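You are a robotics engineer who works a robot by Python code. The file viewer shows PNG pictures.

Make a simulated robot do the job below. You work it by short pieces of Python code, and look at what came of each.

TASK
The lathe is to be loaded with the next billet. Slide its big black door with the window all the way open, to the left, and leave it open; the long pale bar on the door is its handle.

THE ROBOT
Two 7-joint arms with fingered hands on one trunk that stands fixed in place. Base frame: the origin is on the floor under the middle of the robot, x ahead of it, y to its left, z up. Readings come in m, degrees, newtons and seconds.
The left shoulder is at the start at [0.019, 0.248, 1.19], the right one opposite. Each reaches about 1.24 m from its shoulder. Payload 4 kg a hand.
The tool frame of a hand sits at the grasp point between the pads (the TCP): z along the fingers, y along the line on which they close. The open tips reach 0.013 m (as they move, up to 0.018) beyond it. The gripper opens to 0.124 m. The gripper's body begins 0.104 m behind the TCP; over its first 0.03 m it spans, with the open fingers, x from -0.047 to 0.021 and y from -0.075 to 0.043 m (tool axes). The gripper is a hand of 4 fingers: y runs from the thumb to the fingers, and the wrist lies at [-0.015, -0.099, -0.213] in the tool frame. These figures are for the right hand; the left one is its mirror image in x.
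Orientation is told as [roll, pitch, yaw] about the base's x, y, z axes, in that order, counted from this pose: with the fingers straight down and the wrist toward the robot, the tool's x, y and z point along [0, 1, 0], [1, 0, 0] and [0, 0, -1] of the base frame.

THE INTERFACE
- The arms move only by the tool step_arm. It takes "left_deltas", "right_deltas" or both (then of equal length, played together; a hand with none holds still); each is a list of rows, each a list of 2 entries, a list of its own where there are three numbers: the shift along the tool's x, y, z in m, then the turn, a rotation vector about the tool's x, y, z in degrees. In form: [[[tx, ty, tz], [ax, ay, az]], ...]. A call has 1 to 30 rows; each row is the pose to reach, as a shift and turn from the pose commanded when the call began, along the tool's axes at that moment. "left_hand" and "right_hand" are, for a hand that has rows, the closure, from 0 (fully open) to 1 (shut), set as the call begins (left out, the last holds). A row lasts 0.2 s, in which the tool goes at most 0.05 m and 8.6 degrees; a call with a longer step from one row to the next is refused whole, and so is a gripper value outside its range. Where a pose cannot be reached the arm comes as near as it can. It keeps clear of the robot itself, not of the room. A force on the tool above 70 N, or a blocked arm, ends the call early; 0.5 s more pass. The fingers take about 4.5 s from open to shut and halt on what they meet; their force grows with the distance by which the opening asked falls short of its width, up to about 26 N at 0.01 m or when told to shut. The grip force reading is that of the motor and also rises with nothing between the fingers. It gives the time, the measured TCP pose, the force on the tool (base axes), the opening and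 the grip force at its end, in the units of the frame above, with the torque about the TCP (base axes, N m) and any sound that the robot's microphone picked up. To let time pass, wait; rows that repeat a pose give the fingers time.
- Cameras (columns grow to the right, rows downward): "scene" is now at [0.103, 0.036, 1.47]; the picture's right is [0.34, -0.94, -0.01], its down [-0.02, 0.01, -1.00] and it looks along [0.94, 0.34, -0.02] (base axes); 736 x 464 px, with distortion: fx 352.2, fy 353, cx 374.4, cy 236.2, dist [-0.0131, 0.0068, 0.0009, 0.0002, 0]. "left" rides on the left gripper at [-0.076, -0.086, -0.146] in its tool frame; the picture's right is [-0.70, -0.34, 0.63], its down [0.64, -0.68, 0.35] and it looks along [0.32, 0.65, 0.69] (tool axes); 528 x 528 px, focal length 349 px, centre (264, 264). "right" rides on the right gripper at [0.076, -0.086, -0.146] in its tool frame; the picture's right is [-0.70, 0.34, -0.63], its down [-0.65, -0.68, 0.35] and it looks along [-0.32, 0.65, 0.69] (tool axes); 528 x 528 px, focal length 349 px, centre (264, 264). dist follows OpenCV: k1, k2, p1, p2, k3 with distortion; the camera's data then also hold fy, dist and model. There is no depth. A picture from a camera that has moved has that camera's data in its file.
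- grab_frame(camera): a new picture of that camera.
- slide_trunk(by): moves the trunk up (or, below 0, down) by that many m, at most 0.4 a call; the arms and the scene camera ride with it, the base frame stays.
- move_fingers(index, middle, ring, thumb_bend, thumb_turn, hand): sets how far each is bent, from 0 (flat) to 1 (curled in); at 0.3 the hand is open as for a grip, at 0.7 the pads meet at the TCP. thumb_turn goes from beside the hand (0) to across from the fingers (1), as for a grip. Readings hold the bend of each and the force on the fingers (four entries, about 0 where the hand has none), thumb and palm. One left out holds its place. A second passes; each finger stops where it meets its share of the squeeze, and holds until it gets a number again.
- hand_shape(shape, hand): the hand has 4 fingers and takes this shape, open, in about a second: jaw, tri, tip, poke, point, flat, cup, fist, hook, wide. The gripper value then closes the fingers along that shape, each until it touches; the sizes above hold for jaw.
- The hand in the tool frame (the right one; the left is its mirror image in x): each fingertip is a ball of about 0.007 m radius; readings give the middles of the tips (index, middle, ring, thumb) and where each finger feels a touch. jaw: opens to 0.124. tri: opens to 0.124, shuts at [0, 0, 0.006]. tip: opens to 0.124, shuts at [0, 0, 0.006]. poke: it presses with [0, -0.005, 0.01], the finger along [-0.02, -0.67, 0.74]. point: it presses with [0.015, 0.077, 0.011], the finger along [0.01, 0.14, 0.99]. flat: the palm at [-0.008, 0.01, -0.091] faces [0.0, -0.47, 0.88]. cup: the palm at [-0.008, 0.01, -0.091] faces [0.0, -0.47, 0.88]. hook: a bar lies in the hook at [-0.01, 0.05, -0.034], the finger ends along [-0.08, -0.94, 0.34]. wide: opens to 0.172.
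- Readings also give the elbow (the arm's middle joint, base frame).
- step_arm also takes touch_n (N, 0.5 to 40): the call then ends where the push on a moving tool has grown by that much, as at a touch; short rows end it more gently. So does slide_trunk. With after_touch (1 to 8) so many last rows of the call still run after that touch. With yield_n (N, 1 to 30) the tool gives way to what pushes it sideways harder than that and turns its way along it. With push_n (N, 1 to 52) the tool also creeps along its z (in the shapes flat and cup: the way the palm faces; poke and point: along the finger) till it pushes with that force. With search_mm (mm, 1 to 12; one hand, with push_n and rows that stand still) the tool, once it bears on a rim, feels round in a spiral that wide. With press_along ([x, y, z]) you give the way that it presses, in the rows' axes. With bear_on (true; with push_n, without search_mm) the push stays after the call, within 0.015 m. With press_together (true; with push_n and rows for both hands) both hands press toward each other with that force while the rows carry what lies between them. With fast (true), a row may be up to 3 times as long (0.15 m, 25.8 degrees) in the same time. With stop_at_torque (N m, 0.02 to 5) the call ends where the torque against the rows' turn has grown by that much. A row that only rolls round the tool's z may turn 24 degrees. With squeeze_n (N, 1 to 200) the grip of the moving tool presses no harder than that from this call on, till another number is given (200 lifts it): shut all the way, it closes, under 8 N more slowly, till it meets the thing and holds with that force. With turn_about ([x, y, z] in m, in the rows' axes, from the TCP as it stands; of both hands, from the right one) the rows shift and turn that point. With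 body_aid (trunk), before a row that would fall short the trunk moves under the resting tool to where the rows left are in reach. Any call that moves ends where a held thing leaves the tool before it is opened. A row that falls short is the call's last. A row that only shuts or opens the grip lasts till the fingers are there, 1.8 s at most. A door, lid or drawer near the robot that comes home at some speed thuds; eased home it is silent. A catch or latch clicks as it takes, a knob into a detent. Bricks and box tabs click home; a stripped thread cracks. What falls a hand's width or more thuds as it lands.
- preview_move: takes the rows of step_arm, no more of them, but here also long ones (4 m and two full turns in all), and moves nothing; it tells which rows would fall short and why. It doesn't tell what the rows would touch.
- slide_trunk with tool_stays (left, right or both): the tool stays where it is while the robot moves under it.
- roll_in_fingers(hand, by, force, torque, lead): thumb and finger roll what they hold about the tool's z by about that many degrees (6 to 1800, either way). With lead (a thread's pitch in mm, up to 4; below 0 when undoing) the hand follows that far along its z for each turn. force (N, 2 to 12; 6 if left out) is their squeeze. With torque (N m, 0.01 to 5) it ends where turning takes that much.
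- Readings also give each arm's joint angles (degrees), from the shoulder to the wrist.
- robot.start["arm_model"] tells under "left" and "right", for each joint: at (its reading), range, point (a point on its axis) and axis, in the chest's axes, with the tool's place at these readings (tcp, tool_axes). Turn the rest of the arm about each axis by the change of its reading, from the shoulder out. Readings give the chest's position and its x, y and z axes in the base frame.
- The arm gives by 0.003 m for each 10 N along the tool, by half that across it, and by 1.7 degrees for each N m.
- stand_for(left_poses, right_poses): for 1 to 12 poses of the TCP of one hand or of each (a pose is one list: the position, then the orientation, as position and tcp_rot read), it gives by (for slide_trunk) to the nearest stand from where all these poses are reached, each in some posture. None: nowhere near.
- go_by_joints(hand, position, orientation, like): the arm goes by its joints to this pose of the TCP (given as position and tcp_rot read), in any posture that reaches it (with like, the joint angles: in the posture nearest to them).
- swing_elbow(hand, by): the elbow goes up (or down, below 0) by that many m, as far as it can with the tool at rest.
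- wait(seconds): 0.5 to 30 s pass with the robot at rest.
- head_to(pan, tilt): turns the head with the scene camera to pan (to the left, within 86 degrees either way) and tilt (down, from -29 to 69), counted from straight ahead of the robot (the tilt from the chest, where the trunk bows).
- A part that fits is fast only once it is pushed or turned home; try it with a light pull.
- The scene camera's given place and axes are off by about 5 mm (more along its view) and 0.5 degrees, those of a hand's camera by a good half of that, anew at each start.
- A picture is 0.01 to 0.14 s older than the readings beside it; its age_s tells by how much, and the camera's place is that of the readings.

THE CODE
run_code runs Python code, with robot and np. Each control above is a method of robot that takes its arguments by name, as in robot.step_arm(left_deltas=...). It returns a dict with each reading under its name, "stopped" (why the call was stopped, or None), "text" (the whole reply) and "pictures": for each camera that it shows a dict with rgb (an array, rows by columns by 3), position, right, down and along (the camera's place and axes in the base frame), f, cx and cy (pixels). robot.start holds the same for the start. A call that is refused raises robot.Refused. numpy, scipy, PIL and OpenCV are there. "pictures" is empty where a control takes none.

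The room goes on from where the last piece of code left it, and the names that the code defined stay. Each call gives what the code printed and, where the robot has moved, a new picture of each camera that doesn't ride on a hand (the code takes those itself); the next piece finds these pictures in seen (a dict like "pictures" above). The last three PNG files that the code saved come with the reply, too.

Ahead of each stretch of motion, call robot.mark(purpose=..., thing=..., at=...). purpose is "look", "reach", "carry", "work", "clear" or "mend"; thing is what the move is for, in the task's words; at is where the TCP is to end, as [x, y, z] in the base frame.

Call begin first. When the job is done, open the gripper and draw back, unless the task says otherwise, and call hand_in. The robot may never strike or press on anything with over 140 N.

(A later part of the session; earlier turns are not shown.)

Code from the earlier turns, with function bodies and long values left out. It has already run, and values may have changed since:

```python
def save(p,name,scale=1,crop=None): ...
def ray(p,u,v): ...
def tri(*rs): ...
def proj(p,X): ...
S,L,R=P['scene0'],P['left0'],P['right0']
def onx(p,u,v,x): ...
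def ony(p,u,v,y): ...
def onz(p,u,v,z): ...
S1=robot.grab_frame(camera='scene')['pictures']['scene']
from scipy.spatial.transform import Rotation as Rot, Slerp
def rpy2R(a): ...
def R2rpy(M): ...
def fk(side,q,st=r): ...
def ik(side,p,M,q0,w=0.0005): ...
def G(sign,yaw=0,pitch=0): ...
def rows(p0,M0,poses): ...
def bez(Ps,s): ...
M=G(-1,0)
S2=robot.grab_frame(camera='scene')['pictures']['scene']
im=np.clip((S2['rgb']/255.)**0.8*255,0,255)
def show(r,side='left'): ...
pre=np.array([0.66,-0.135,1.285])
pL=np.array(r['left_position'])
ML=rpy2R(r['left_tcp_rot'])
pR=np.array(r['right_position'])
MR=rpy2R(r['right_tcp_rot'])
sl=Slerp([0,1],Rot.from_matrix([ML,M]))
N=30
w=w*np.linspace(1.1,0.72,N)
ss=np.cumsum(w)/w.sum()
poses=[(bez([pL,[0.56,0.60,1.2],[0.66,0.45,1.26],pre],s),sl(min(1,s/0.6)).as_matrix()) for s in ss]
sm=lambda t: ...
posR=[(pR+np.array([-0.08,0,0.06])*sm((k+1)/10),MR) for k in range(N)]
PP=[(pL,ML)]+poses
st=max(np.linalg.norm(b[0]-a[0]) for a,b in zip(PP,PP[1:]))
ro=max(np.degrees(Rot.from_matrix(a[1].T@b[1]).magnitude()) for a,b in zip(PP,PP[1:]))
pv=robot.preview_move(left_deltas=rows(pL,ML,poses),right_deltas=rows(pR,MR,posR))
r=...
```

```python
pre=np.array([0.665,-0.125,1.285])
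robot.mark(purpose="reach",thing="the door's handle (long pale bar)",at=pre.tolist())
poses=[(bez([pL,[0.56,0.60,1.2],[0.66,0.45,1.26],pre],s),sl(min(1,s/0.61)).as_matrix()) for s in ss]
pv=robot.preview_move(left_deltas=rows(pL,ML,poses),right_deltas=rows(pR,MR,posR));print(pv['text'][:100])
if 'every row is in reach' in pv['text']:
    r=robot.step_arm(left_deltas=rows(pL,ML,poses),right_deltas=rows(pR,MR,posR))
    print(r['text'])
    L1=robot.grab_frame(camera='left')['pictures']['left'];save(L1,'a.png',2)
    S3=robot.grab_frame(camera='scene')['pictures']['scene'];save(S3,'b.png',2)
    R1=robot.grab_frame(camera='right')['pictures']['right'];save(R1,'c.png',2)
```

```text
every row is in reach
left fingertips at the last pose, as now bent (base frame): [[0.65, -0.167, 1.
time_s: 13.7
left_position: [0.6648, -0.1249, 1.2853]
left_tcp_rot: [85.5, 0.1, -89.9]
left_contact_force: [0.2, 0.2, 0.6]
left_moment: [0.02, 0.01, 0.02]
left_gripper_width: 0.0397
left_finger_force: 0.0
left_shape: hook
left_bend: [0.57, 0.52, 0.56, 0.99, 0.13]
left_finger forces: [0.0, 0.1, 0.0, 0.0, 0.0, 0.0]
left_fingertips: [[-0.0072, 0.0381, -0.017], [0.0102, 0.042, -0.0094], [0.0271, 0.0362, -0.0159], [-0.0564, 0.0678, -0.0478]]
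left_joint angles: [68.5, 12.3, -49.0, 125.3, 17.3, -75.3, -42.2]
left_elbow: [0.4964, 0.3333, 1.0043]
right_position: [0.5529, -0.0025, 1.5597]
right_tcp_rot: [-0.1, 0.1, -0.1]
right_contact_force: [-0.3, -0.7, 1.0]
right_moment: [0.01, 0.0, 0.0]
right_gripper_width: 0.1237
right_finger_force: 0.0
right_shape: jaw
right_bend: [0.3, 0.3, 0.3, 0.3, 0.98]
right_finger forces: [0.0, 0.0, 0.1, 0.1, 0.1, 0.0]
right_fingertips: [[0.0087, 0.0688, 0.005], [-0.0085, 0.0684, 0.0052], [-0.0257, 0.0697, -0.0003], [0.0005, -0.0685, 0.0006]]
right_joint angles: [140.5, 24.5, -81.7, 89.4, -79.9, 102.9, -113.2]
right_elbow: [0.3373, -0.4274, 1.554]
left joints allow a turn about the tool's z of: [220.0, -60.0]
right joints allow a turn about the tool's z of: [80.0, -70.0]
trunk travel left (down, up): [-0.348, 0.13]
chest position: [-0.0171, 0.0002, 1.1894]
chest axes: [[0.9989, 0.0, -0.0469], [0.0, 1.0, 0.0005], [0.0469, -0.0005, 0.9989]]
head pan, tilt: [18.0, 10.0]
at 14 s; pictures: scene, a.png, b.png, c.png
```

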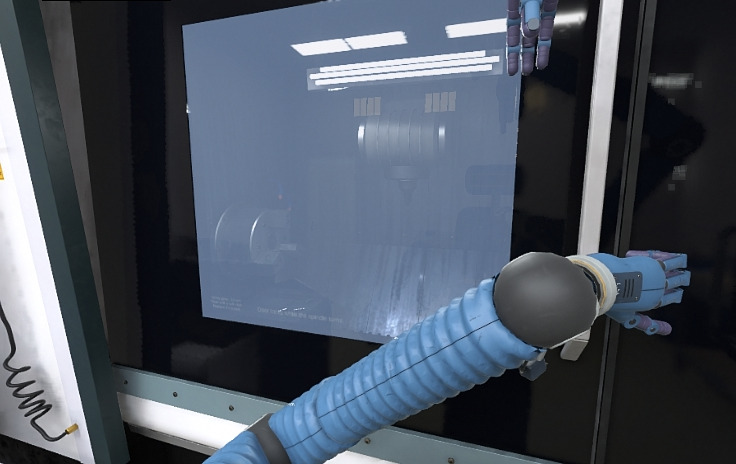

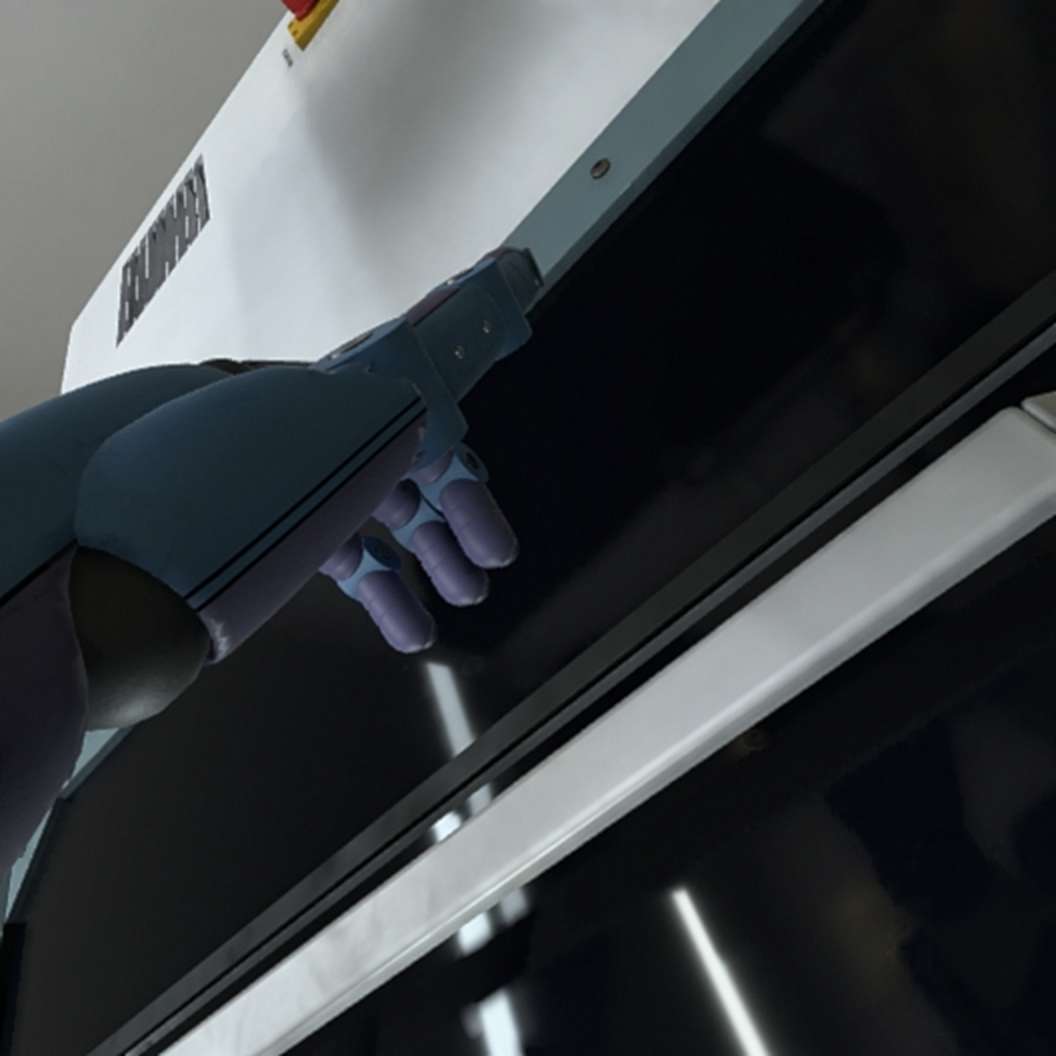

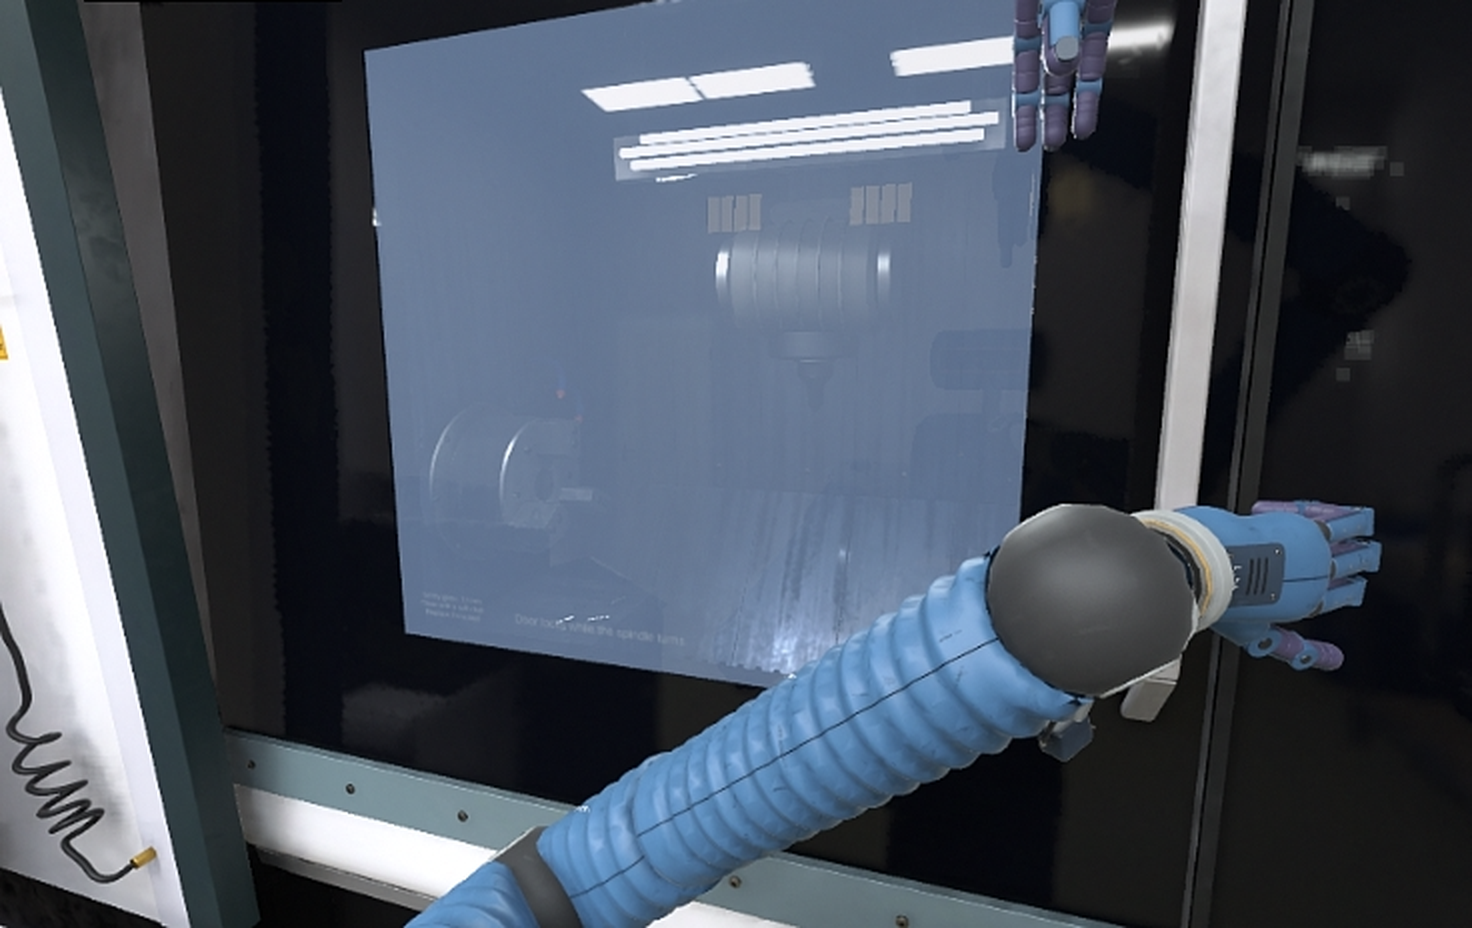

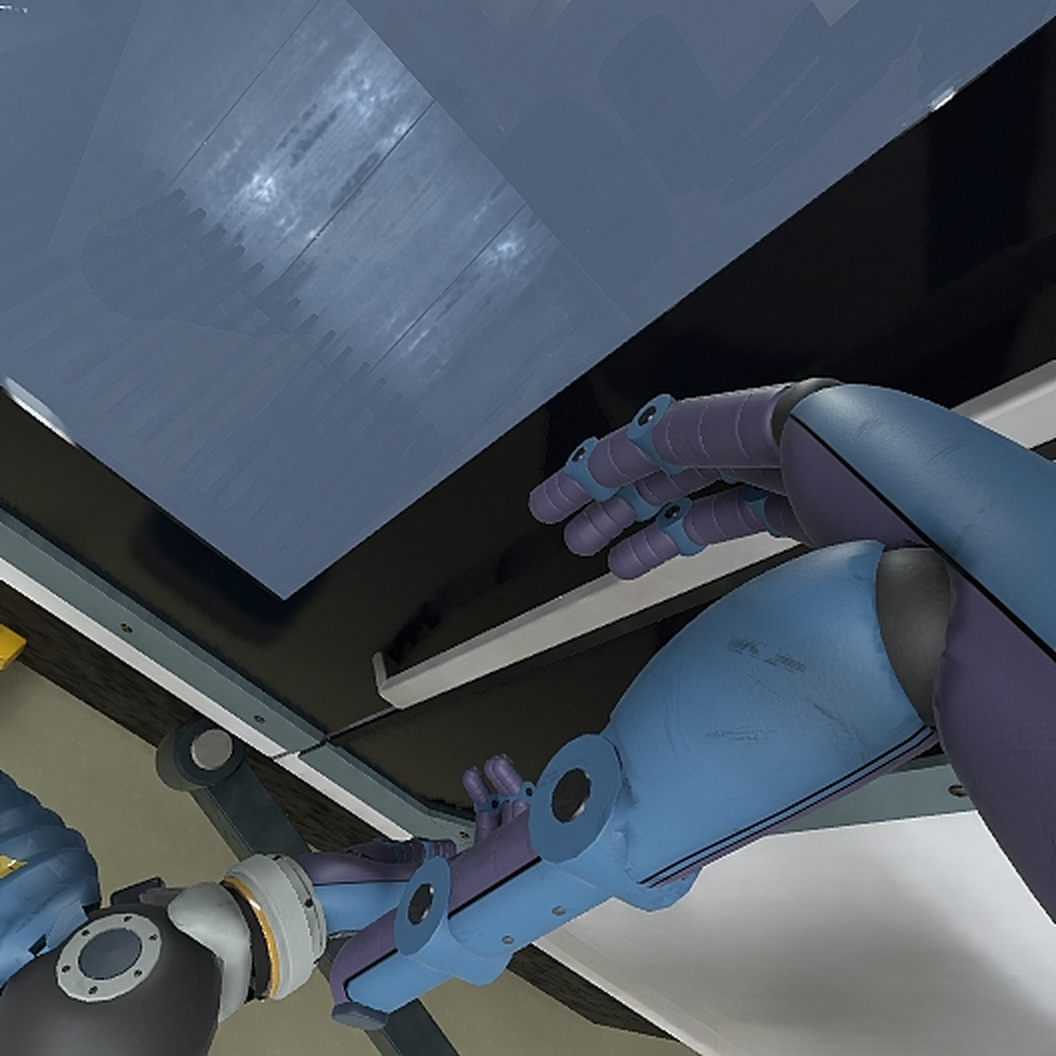

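```python
np.set_printoptions(precision=4)
print('fr',tri(ray(S,580+386/8-.5,400+305/8-.5),ray(S1,300,335),ray(L1,509,202)))
print('fr',tri(ray(R,160+300/8-.5,320+598/8-.5),ray(R1,201,354),ray(L1,509,202)))
print('fr',tri(ray(S1,300,335),ray(R,160+300/8-.5,320+598/8-.5),ray(L1,509,202)))
g=L1['rgb'].mean(2)
for u in (150,280,330,400,480):
    col=g[:,u];v0=int(527-(u-80)*0.762)
    vs=[v for v in range(v0-10,min(528,v0+90)) if col[v]>70]
    print(u,vs[0],vs[-1],'right-front',ony(L1,u,vs[0]-.5,-0.141),'left-back',ony(L1,u,vs[-1]+.5,-0.115))
print('door edge',[onx(L1,u,v,0.8) for u,v in [(527,165),(300,345)]])
save(L1,'a.png',4,(300,150,528,420))
```

```text
fr (array([ 0.7132, -0.1381,  1.155 ]), [0.0022, 0.0025, 0.0035])
fr (array([ 0.7216, -0.1468,  1.149 ]), [0.002, 0.0014, 0.0025])
fr (array([ 0.7181, -0.1414,  1.1528]), [0.0047, 0.0045, 0.0029])
150 473 520 right-front [ 0.7364 -0.141   1.4767] left-back [ 0.7569 -0.115   1.507 ]
280 374 429 right-front [ 0.7254 -0.141   1.3246] left-back [ 0.7433 -0.115   1.3502]
330 335 394 right-front [ 0.721  -0.141   1.2779] left-back [ 0.7392 -0.115   1.3032]
400 282 345 right-front [ 0.7173 -0.141   1.2223] left-back [ 0.7343 -0.115   1.2464]
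480 221 289 right-front [ 0.7134 -0.141   1.168 ] left-back [ 0.7295 -0.115   1.1916]
door edge [array([ 0.8   , -0.2006,  1.0913]), array([ 0.8   , -0.1889,  1.33  ])]
at 14 s; pictures: a.png
```

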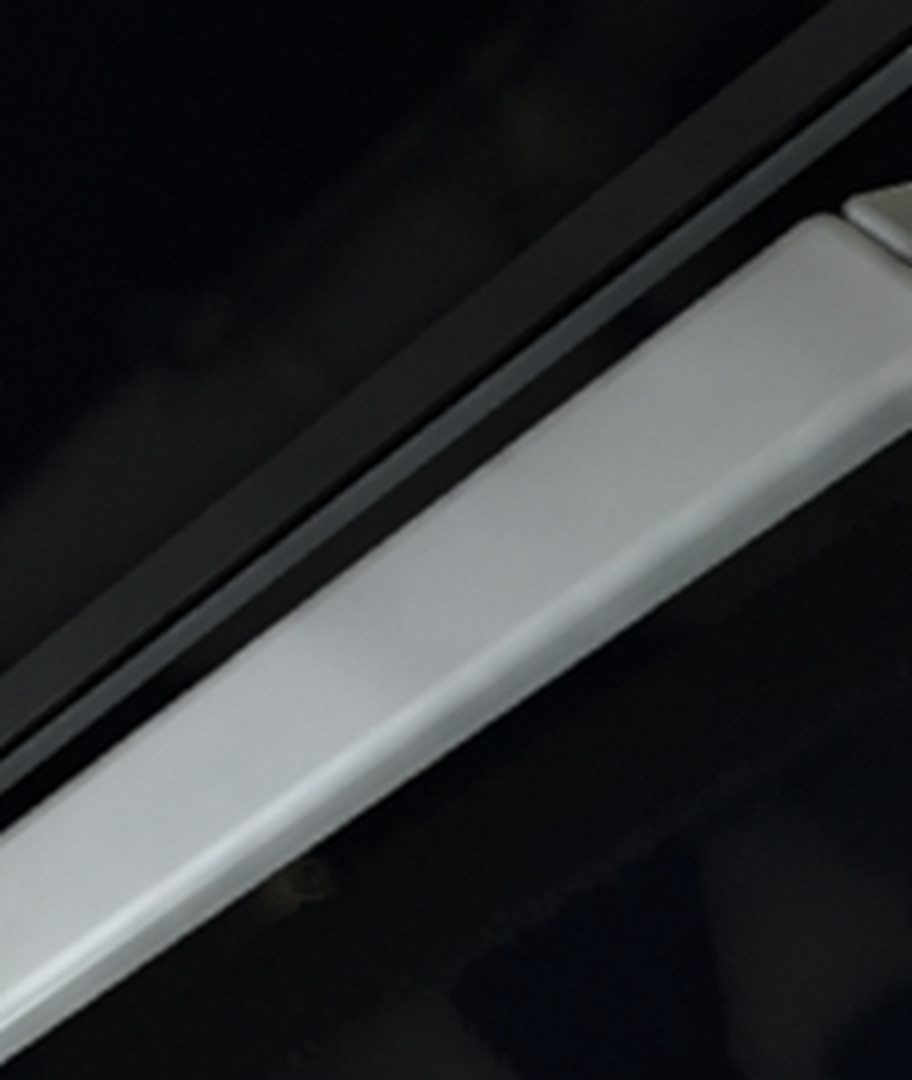

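```python
robot.mark(purpose="reach",thing="the door's handle (long pale bar)",at=[0.768,-0.085,1.28])
cur=pre.copy()
def go(pts,Ms=None,**k):
    global r,cur,Mc
    Ms=Ms or [Mc]*len(pts)
    r=robot.step_arm(left_deltas=rows(cur,Mc,list(zip(pts,Ms))),**k)
    if r['stopped']: cur=np.array(r['left_position']);Mc=rpy2R(r['left_tcp_rot'])
    else: cur=np.array(pts[-1],float);Mc=Ms[-1]
    show(r)
cur=np.array(r['left_position']);Mc=rpy2R(r['left_tcp_rot'])
go([[0.68,-0.125,1.284],[0.703,-0.125,1.283],[0.726,-0.125,1.282],[0.746,-0.124,1.281],[0.760,-0.122,1.28],[0.767,-0.116,1.28],[0.768,-0.108,1.28]])
if not r['stopped'] and np.linalg.norm(r['left_contact_force'])<4:
    go([[0.768,y,1.28] for y in np.linspace(-0.103,-0.073,7)],touch_n=5)
L2=robot.grab_frame(camera='left')['pictures']['left'];save(L2,'a.png',2)
R2=robot.grab_frame(camera='right')['pictures']['right'];save(R2,'c.png',2)
```

```text
t 15.5 stopped None
   left_position [0.7676, -0.1074, 1.2813]
   left_tcp_rot [86.0, 0.0, -89.9]
   left_contact_force [-0.4, 1.1, 0.2]
   left_moment [0.0, -0.05, 0.01]
   left_gripper_width 0.0397
   left_finger_force 0.0
   left_shape hook
   left_bend [0.57, 0.52, 0.56, 0.99, 0.13]
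   left_finger forces [0.0, 0.0, 0.0, 0.0, 0.0, 0.0]
   left_fingertips [[-0.0072, 0.0381, -0.017], [0.0102, 0.042, -0.0094], [0.0271, 0.0362, -0.0159], [-0.0564, 0.0678, -0.0478]]
   left_joint angles [69.0, 15.2, -47.8, 114.6, 21.2, -63.3, -46.9]
   left_elbow [0.4947, 0.3574, 1.0106]
   left joints allow a turn about the tool's z of [220.0, -60.0]
t 17.2 stopped stopped in row 6 (left hand): the force on the tool changed by as much as was asked; the commanded pose now lies on the row's line, as far along as the tool got
   left_position [0.7692, -0.0884, 1.2835]
   left_tcp_rot [85.8, 0.2, -89.4]
   left_contact_force [1.5, -4.8, 0.6]
   left_moment [0.07, 0.03, 0.24]
   left_gripper_width 0.0398
   left_finger_force 0.1
   left_shape hook
   left_bend [0.57, 0.52, 0.56, 0.99, 0.13]
   left_finger forces [2.6, 0.0, 2.8, 0.0, 0.0, 0.0]
   left_fingertips [[-0.0072, 0.0381, -0.017], [0.0102, 0.042, -0.0094], [0.0267, 0.0365, -0.0153], [-0.0564, 0.0678, -0.0478]]
   left_touch [[-0.0091, 0.0547, -0.0292], None, [0.0287, 0.0537, -0.0288], None]
   left_joint angles [68.7, 17.1, -47.1, 115.6, 22.3, -63.1, -47.1]
   left_elbow [0.4914, 0.3773, 1.009]
   left joints allow a turn about the tool's z of [220.0, -60.0]
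at 17 s; pictures: scene, a.png, c.png
```

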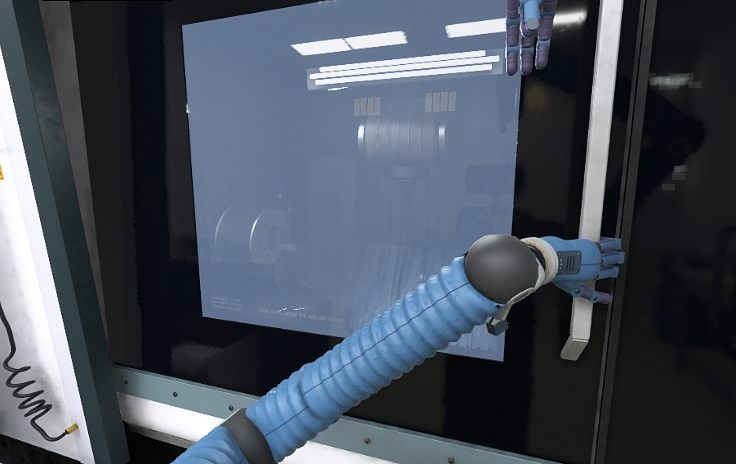

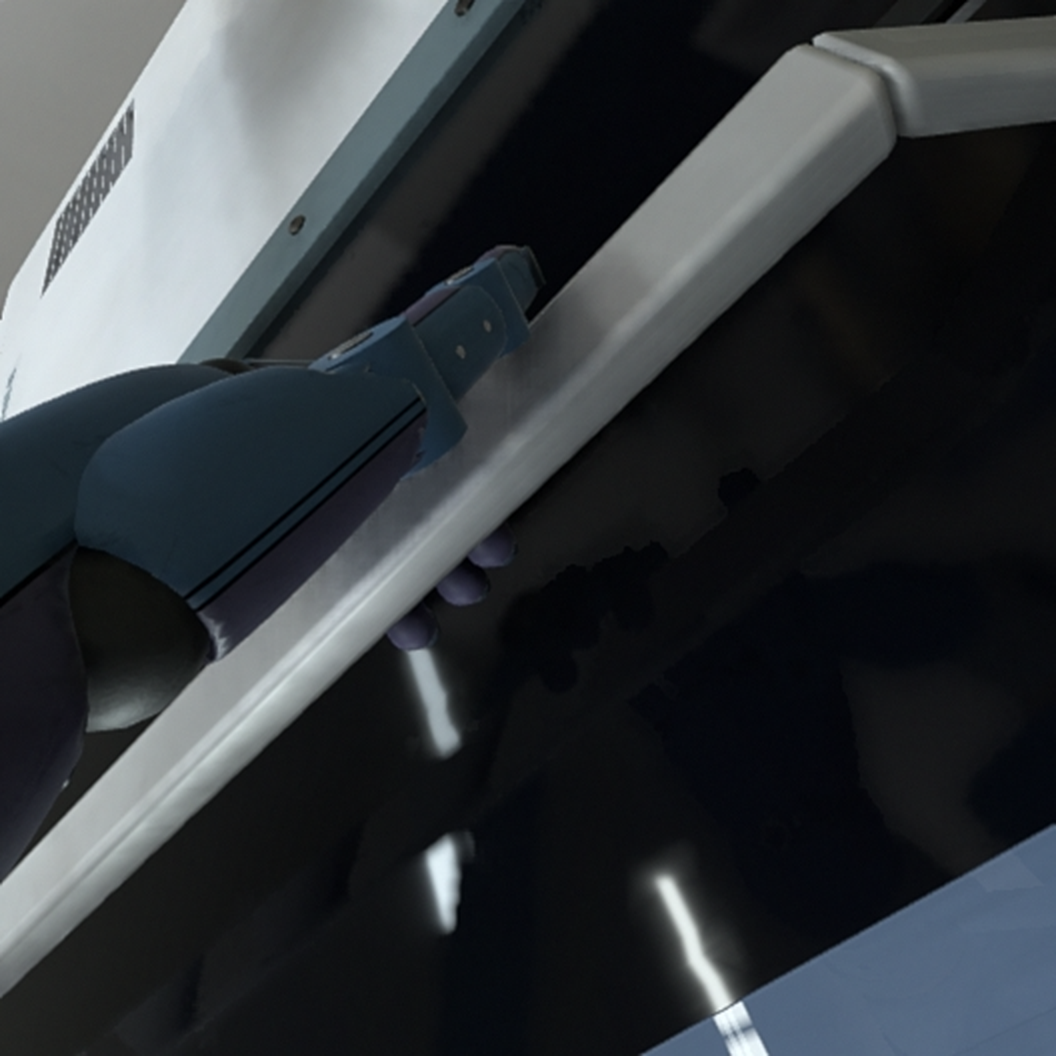

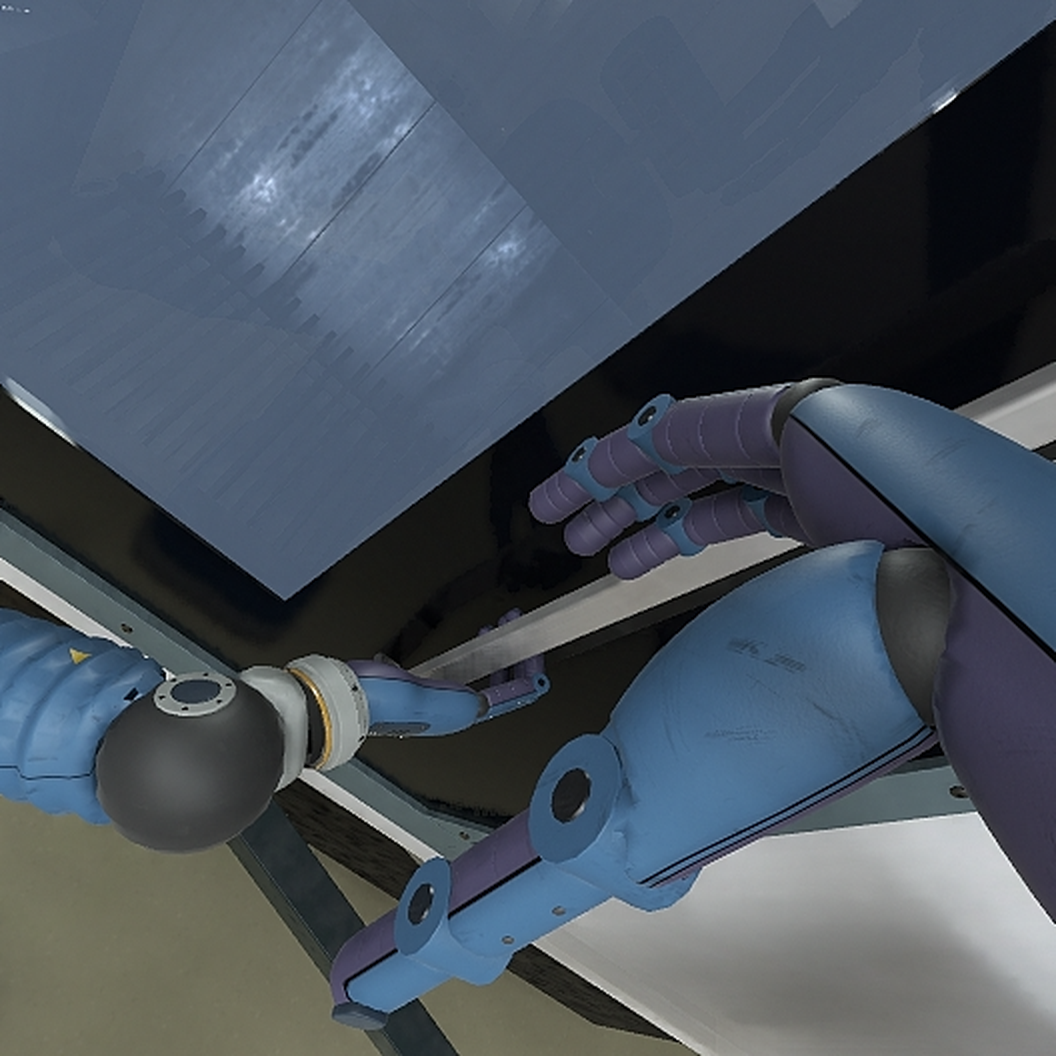

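```python
robot.mark(purpose="work",thing="the lathe's big black door, by its handle",at=[0.771,0.75,1.283])
go([[0.771,y,1.283] for y in np.linspace(-0.08,-0.03,6)],touch_n=40)
L2=robot.grab_frame(camera='left')['pictures']['left'];save(L2,'a.png',1)
R2=robot.grab_frame(camera='right')['pictures']['right'];save(R2,'c.png',2)
```

```text
t 20.1 stopped None
   left_position [0.7703, -0.0324, 1.2799]
   left_tcp_rot [85.4, 0.3, -88.9]
   left_contact_force [2.5, -15.2, 1.0]
   left_moment [0.08, 0.31, 0.62]
   left_gripper_width 0.0401
   left_finger_force 0.1
   left_shape hook
   left_bend [0.56, 0.52, 0.55, 1.0, 0.13]
   left_finger forces [6.3, 0.0, 9.1, 0.0, 4.1, 0.1]
   left_fingertips [[-0.0073, 0.0387, -0.0173], [0.0102, 0.042, -0.0094], [0.0289, 0.0373, -0.015], [-0.0574, 0.0687, -0.0477]]
   left_touch [[-0.0093, 0.0558, -0.0304], None, [0.0295, 0.0561, -0.0306], [-0.0545, 0.0556, -0.0475]]
   left_joint angles [67.6, 22.8, -44.7, 118.3, 26.4, -61.9, -47.9]
   left_elbow [0.4753, 0.422, 1.007]
   left joints allow a turn about the tool's z of [230.0, -70.0]
at 20 s; pictures: scene, a.png, c.png
```

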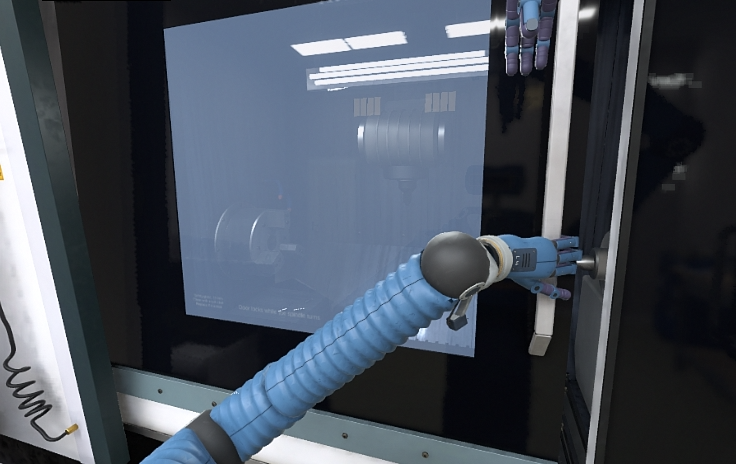

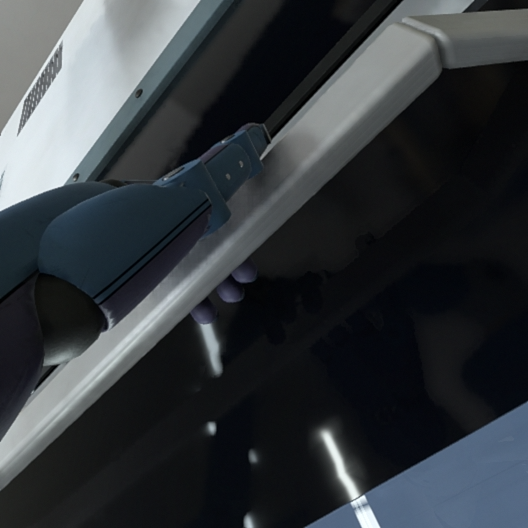

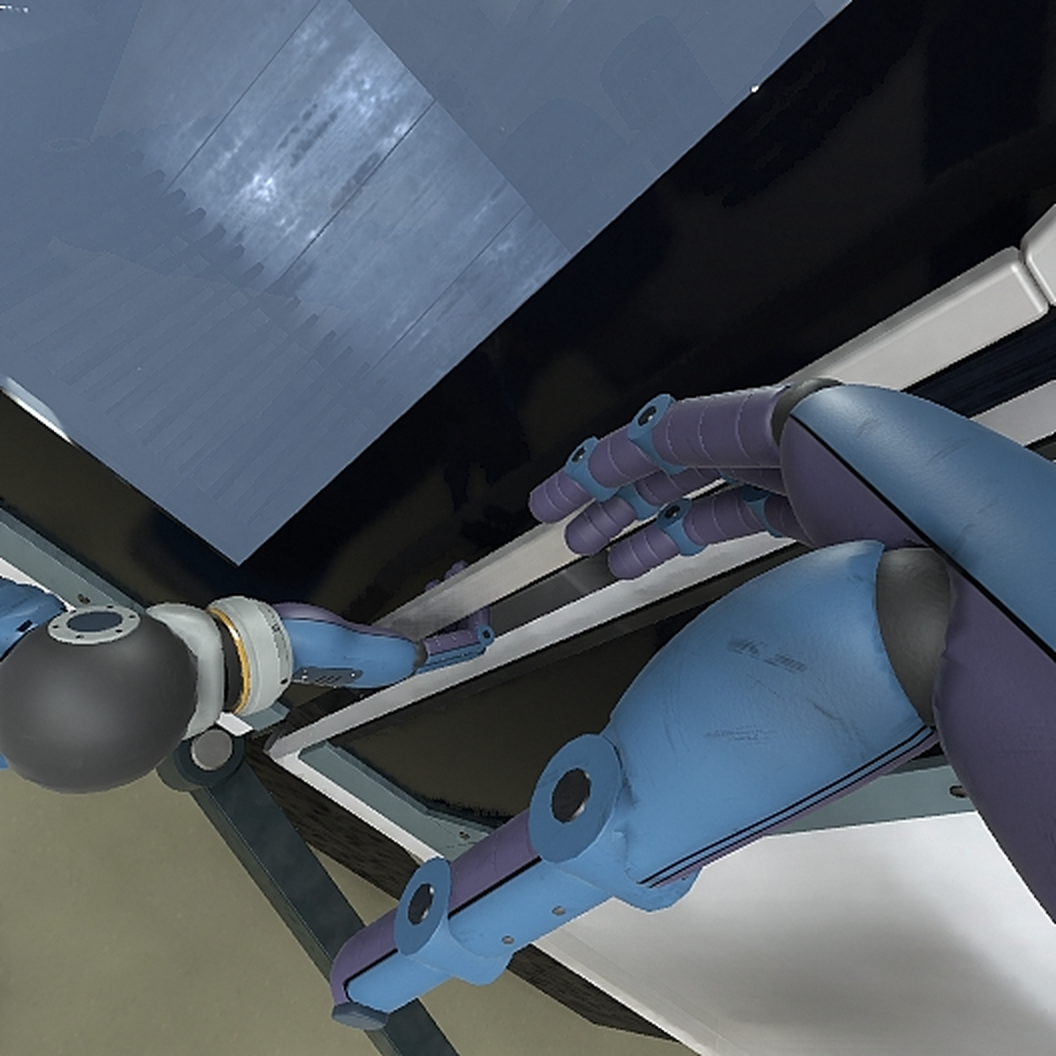

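```python
N=30
w=np.minimum(1,np.minimum(np.arange(1,N+1)/4,np.arange(N,0,-1)/4));ss=np.cumsum(w)/w.sum()
pts=[cur+(np.array([0.770,0.45,1.283])-cur)*s for s in ss]
pv=robot.preview_move(left_deltas=rows(cur,Mc,[([0.77,y,1.283],Mc) for y in np.linspace(0,0.95,20)]));print(pv['text'][:300])
if 'every row is in reach' in pv['text']:
    go(pts)
    L2=robot.grab_frame(camera='left')['pictures']['left'];save(L2,'a.png',1)
    S4=robot.grab_frame(camera='scene')['pictures']['scene'];save(S4,'c.png',2)
```

```text
every row is in reach
left fingertips at the last pose, as now bent (base frame): [[0.76, 0.912, 1.273], [0.769, 0.909, 1.29], [0.763, 0.914, 1.308], [0.726, 0.882, 1.226]]
t 26.9 stopped None
   left_position [0.7715, 0.4508, 1.2793]
   left_tcp_rot [85.6, 0.1, -89.7]
   left_contact_force [-2.8, -10.4, 1.5]
   left_moment [-0.08, 0.27, 0.2]
   left_gripper_width 0.0394
   left_finger_force 0.1
   left_shape hook
   left_bend [0.59, 0.52, 0.58, 1.0, 0.14]
   left_finger forces [2.0, 0.0, 4.8, 0.1, 4.9, 0.0]
   left_fingertips [[-0.0065, 0.0367, -0.017], [0.0102, 0.042, -0.0094], [0.028, 0.0344, -0.0167], [-0.0565, 0.0689, -0.0477]]
   left_touch [[-0.0087, 0.0529, -0.0311], None, [0.0302, 0.0525, -0.0306], [-0.0529, 0.0527, -0.0485]]
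   left_joint angles [50.1, 71.7, -24.0, 111.0, 97.4, -31.7, -96.9]
   left_elbow [0.1706, 0.7373, 1.0921]
   left joints allow a turn about the tool's z of [190.0, -30.0]
at 27 s; pictures: scene, a.png, c.png
```

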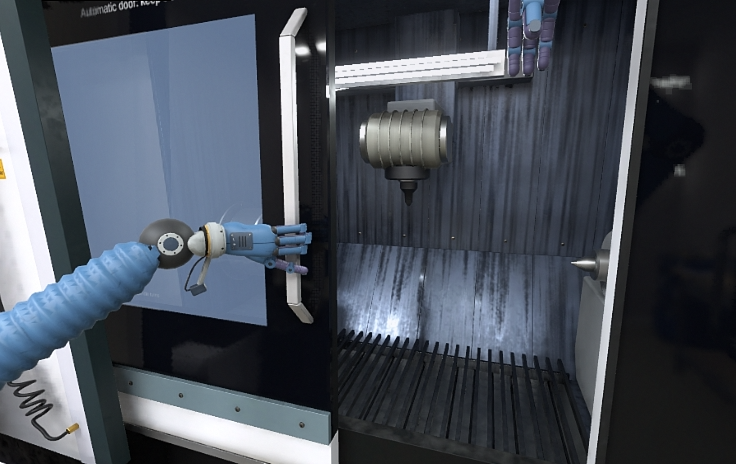

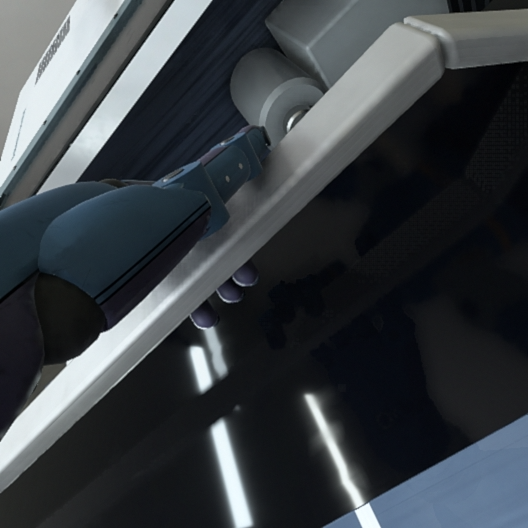

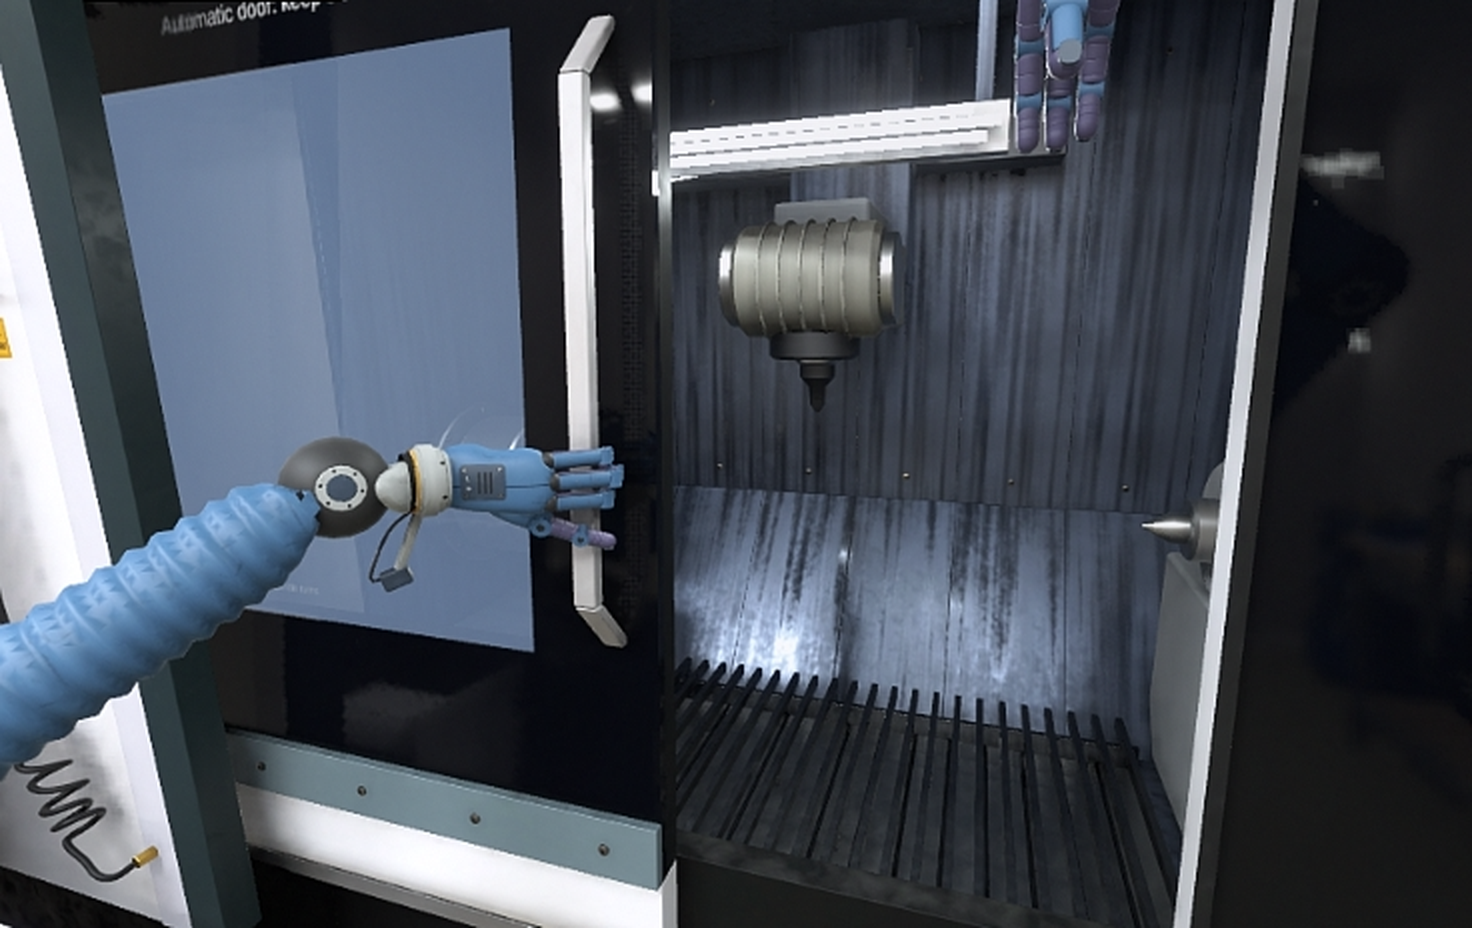

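```python
robot.mark(purpose="work",thing="the lathe's big black door, by its handle",at=[0.769,0.80,1.283])
go([[0.769,y,1.283] for y in np.linspace(0.45,0.80,15)[1:]],touch_n=25)
print(r['text'][-400:])
L2=robot.grab_frame(camera='left')['pictures']['left'];save(L2,'a.png',1)
S4=robot.grab_frame(camera='scene')['pictures']['scene'];save(S4,'c.png',2)
```

```text
t 41.4 stopped None
   left_position [0.7723, 0.7996, 1.2789]
   left_tcp_rot [84.8, -0.2, -90.0]
   left_contact_force [-10.2, -13.8, 1.2]
   left_moment [-0.18, 0.66, 0.01]
   left_gripper_width 0.0399
   left_finger_force 0.0
   left_shape hook
   left_bend [0.57, 0.52, 0.57, 1.0, 0.14]
   left_finger forces [2.9, 0.0, 5.8, 0.1, 12.5, 0.0]
   left_fingertips [[-0.0077, 0.0376, -0.0166], [0.0102, 0.042, -0.0094], [0.0279, 0.0349, -0.0163], [-0.0572, 0.0675, -0.0478]]
   left_touch [[-0.0093, 0.0549, -0.031], None, [0.0294, 0.0547, -0.0318], [-0.0543, 0.0549, -0.0475]]
   left_joint angles [46.4, 71.0, -6.6, 71.9, 127.9, -62.4, -139.2]
   left_elbow [0.1647, 0.7365, 1.0913]
   left joints allow a turn about the tool's z of [70.0, -140.0]
.0005, -0.0685, 0.0006]]
right_joint angles: [140.2, 24.6, -81.5, 89.2, -80.2, 102.9, -113.4]
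right_elbow: [0.3433, -0.4304, 1.5572]
left joints allow a turn about the tool's z of: [70.0, -140.0]
trunk travel left (down, up): [-0.347, 0.13]
chest position: [-0.0188, 0.0027, 1.1896]
chest axes: [[0.999, 0.0001, -0.0452], [-0.0002, 1.0, -0.0021], [0.0452, 0.0021, 0.999]]
head pan, tilt: [18.0, 10.0]
at 41 s; pictures: scene, a.png, c.png
```

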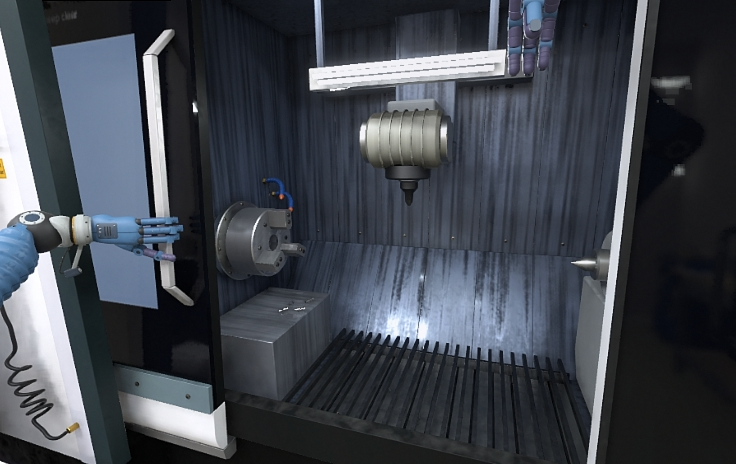

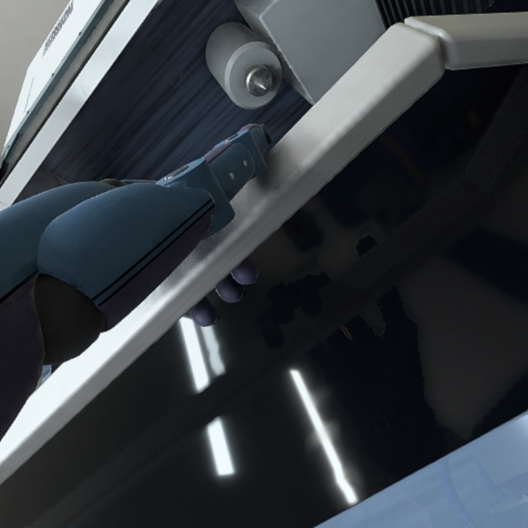

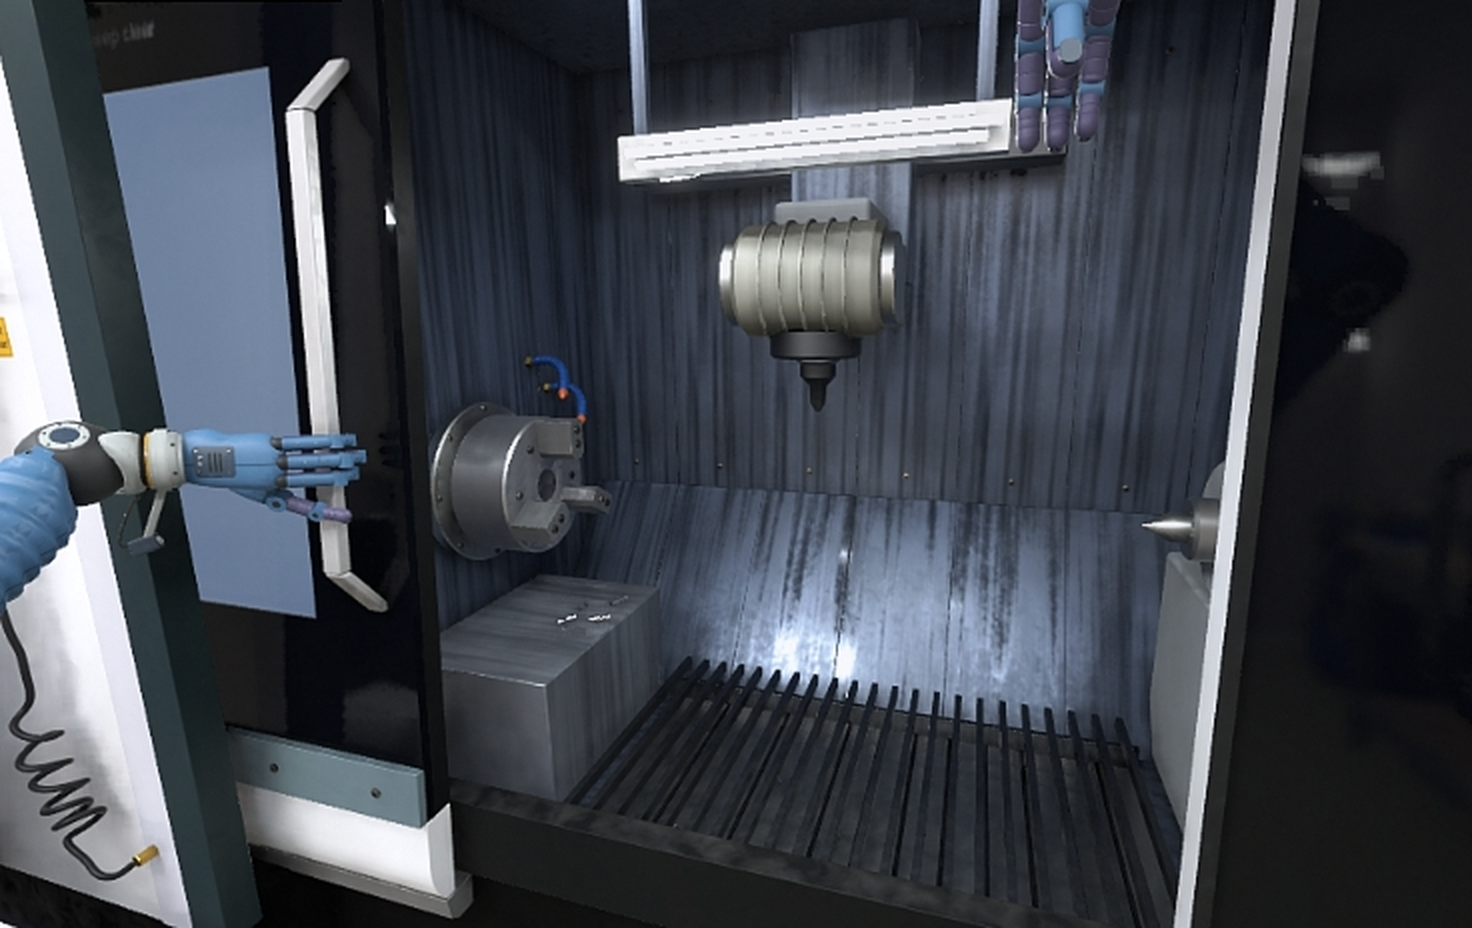

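```python
cur=np.array(r['left_position']);Mc=M.copy()
piv_t=np.array([0,0.055,-0.039]);piv=cur+Mc@piv_t;print(piv)
pts=[];Ms=[]
for d in np.linspace(0,0.14,15)[1:]:
    f=min(1,d/0.08);B=G(-1,20*f)
    pts.append(piv+np.array([-0.003*min(1,d/0.02),d,0])-B@piv_t);Ms.append(B)
print(pts[-1],[ (p+B@np.array([-0.076,-0.086,-0.146])).round(3)[:2] for p,B in zip(pts,Ms)][::2])
pv=robot.preview_move(left_deltas=rows(cur,Mc,list(zip(pts,Ms))));print(pv['text'][:300])
if 'every row is in reach' in pv['text']:
    robot.mark(purpose="work",thing="the lathe's big black door, by its handle",at=pts[-1].tolist())
    go(pts,Ms,touch_n=22)
    print(r['text'][-300:])
    L2=robot.grab_frame(camera='left')['pictures']['left'];save(L2,'a.png',1)
    S4=robot.grab_frame(camera='scene')['pictures']['scene'];save(S4,'c.png',3,(0,0,368,464))
```

```text
[0.7334 0.7446 1.2818]
[0.7482 0.9496 1.2805] [array([0.613, 0.891]), array([0.601, 0.9  ]), array([0.59 , 0.909]), array([0.581, 0.917]), array([0.576, 0.931]), array([0.576, 0.951]), array([0.576, 0.971])]
every row is in reach
left fingertips at the last pose, as now bent (base frame): [[0.747, 0.91, 1.274], [0.757, 0.909, 1.291], [0.75, 0.913, 1.309], [0.725, 0.871, 1.226]]
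t 48.1 stopped None
   left_position [0.7529, 0.945, 1.2787]
   left_tcp_rot [85.4, 1.7, -69.5]
   left_contact_force [2.1, -27.4, -1.3]
   left_moment [-0.1, 0.25, 0.68]
   left_gripper_width 0.0397
   left_finger_force 0.0
   left_shape hook
   left_bend [0.56, 0.52, 0.55, 1.0, 0.13]
   left_finger forces [7.8, 0.1, 11.0, 0.0, 9.7, 0.1]
   left_fingertips [[-0.0073, 0.0392, -0.0175], [0.0102, 0.042, -0.0094], [0.0286, 0.0368, -0.0144], [-0.0561, 0.0693, -0.0485]]
   left_touch [[-0.0089, 0.0582, -0.0349], None, [0.0301, 0.0576, -0.0348], [-0.0522, 0.0523, -0.0505]]
   left_joint angles [44.1, 75.7, -6.4, 65.8, 121.0, -50.7, -138.0]
   left_elbow [0.1334, 0.7528, 1.1159]
   left joints allow a turn about the tool's z of [90.0, -360.0]
bow: [0.3425, -0.4311, 1.5589]
left joints allow a turn about the tool's z of: [90.0, -360.0]
trunk travel left (down, up): [-0.347, 0.13]
chest position: [-0.017, -0.0004, 1.1888]
chest axes: [[0.9989, -0.0003, -0.0461], [0.0003, 1.0, -0.0004], [0.0461, 0.0004, 0.9989]]
head pan, tilt: [18.0, 10.0]
at 48 s; pictures: scene, a.png, c.png
```

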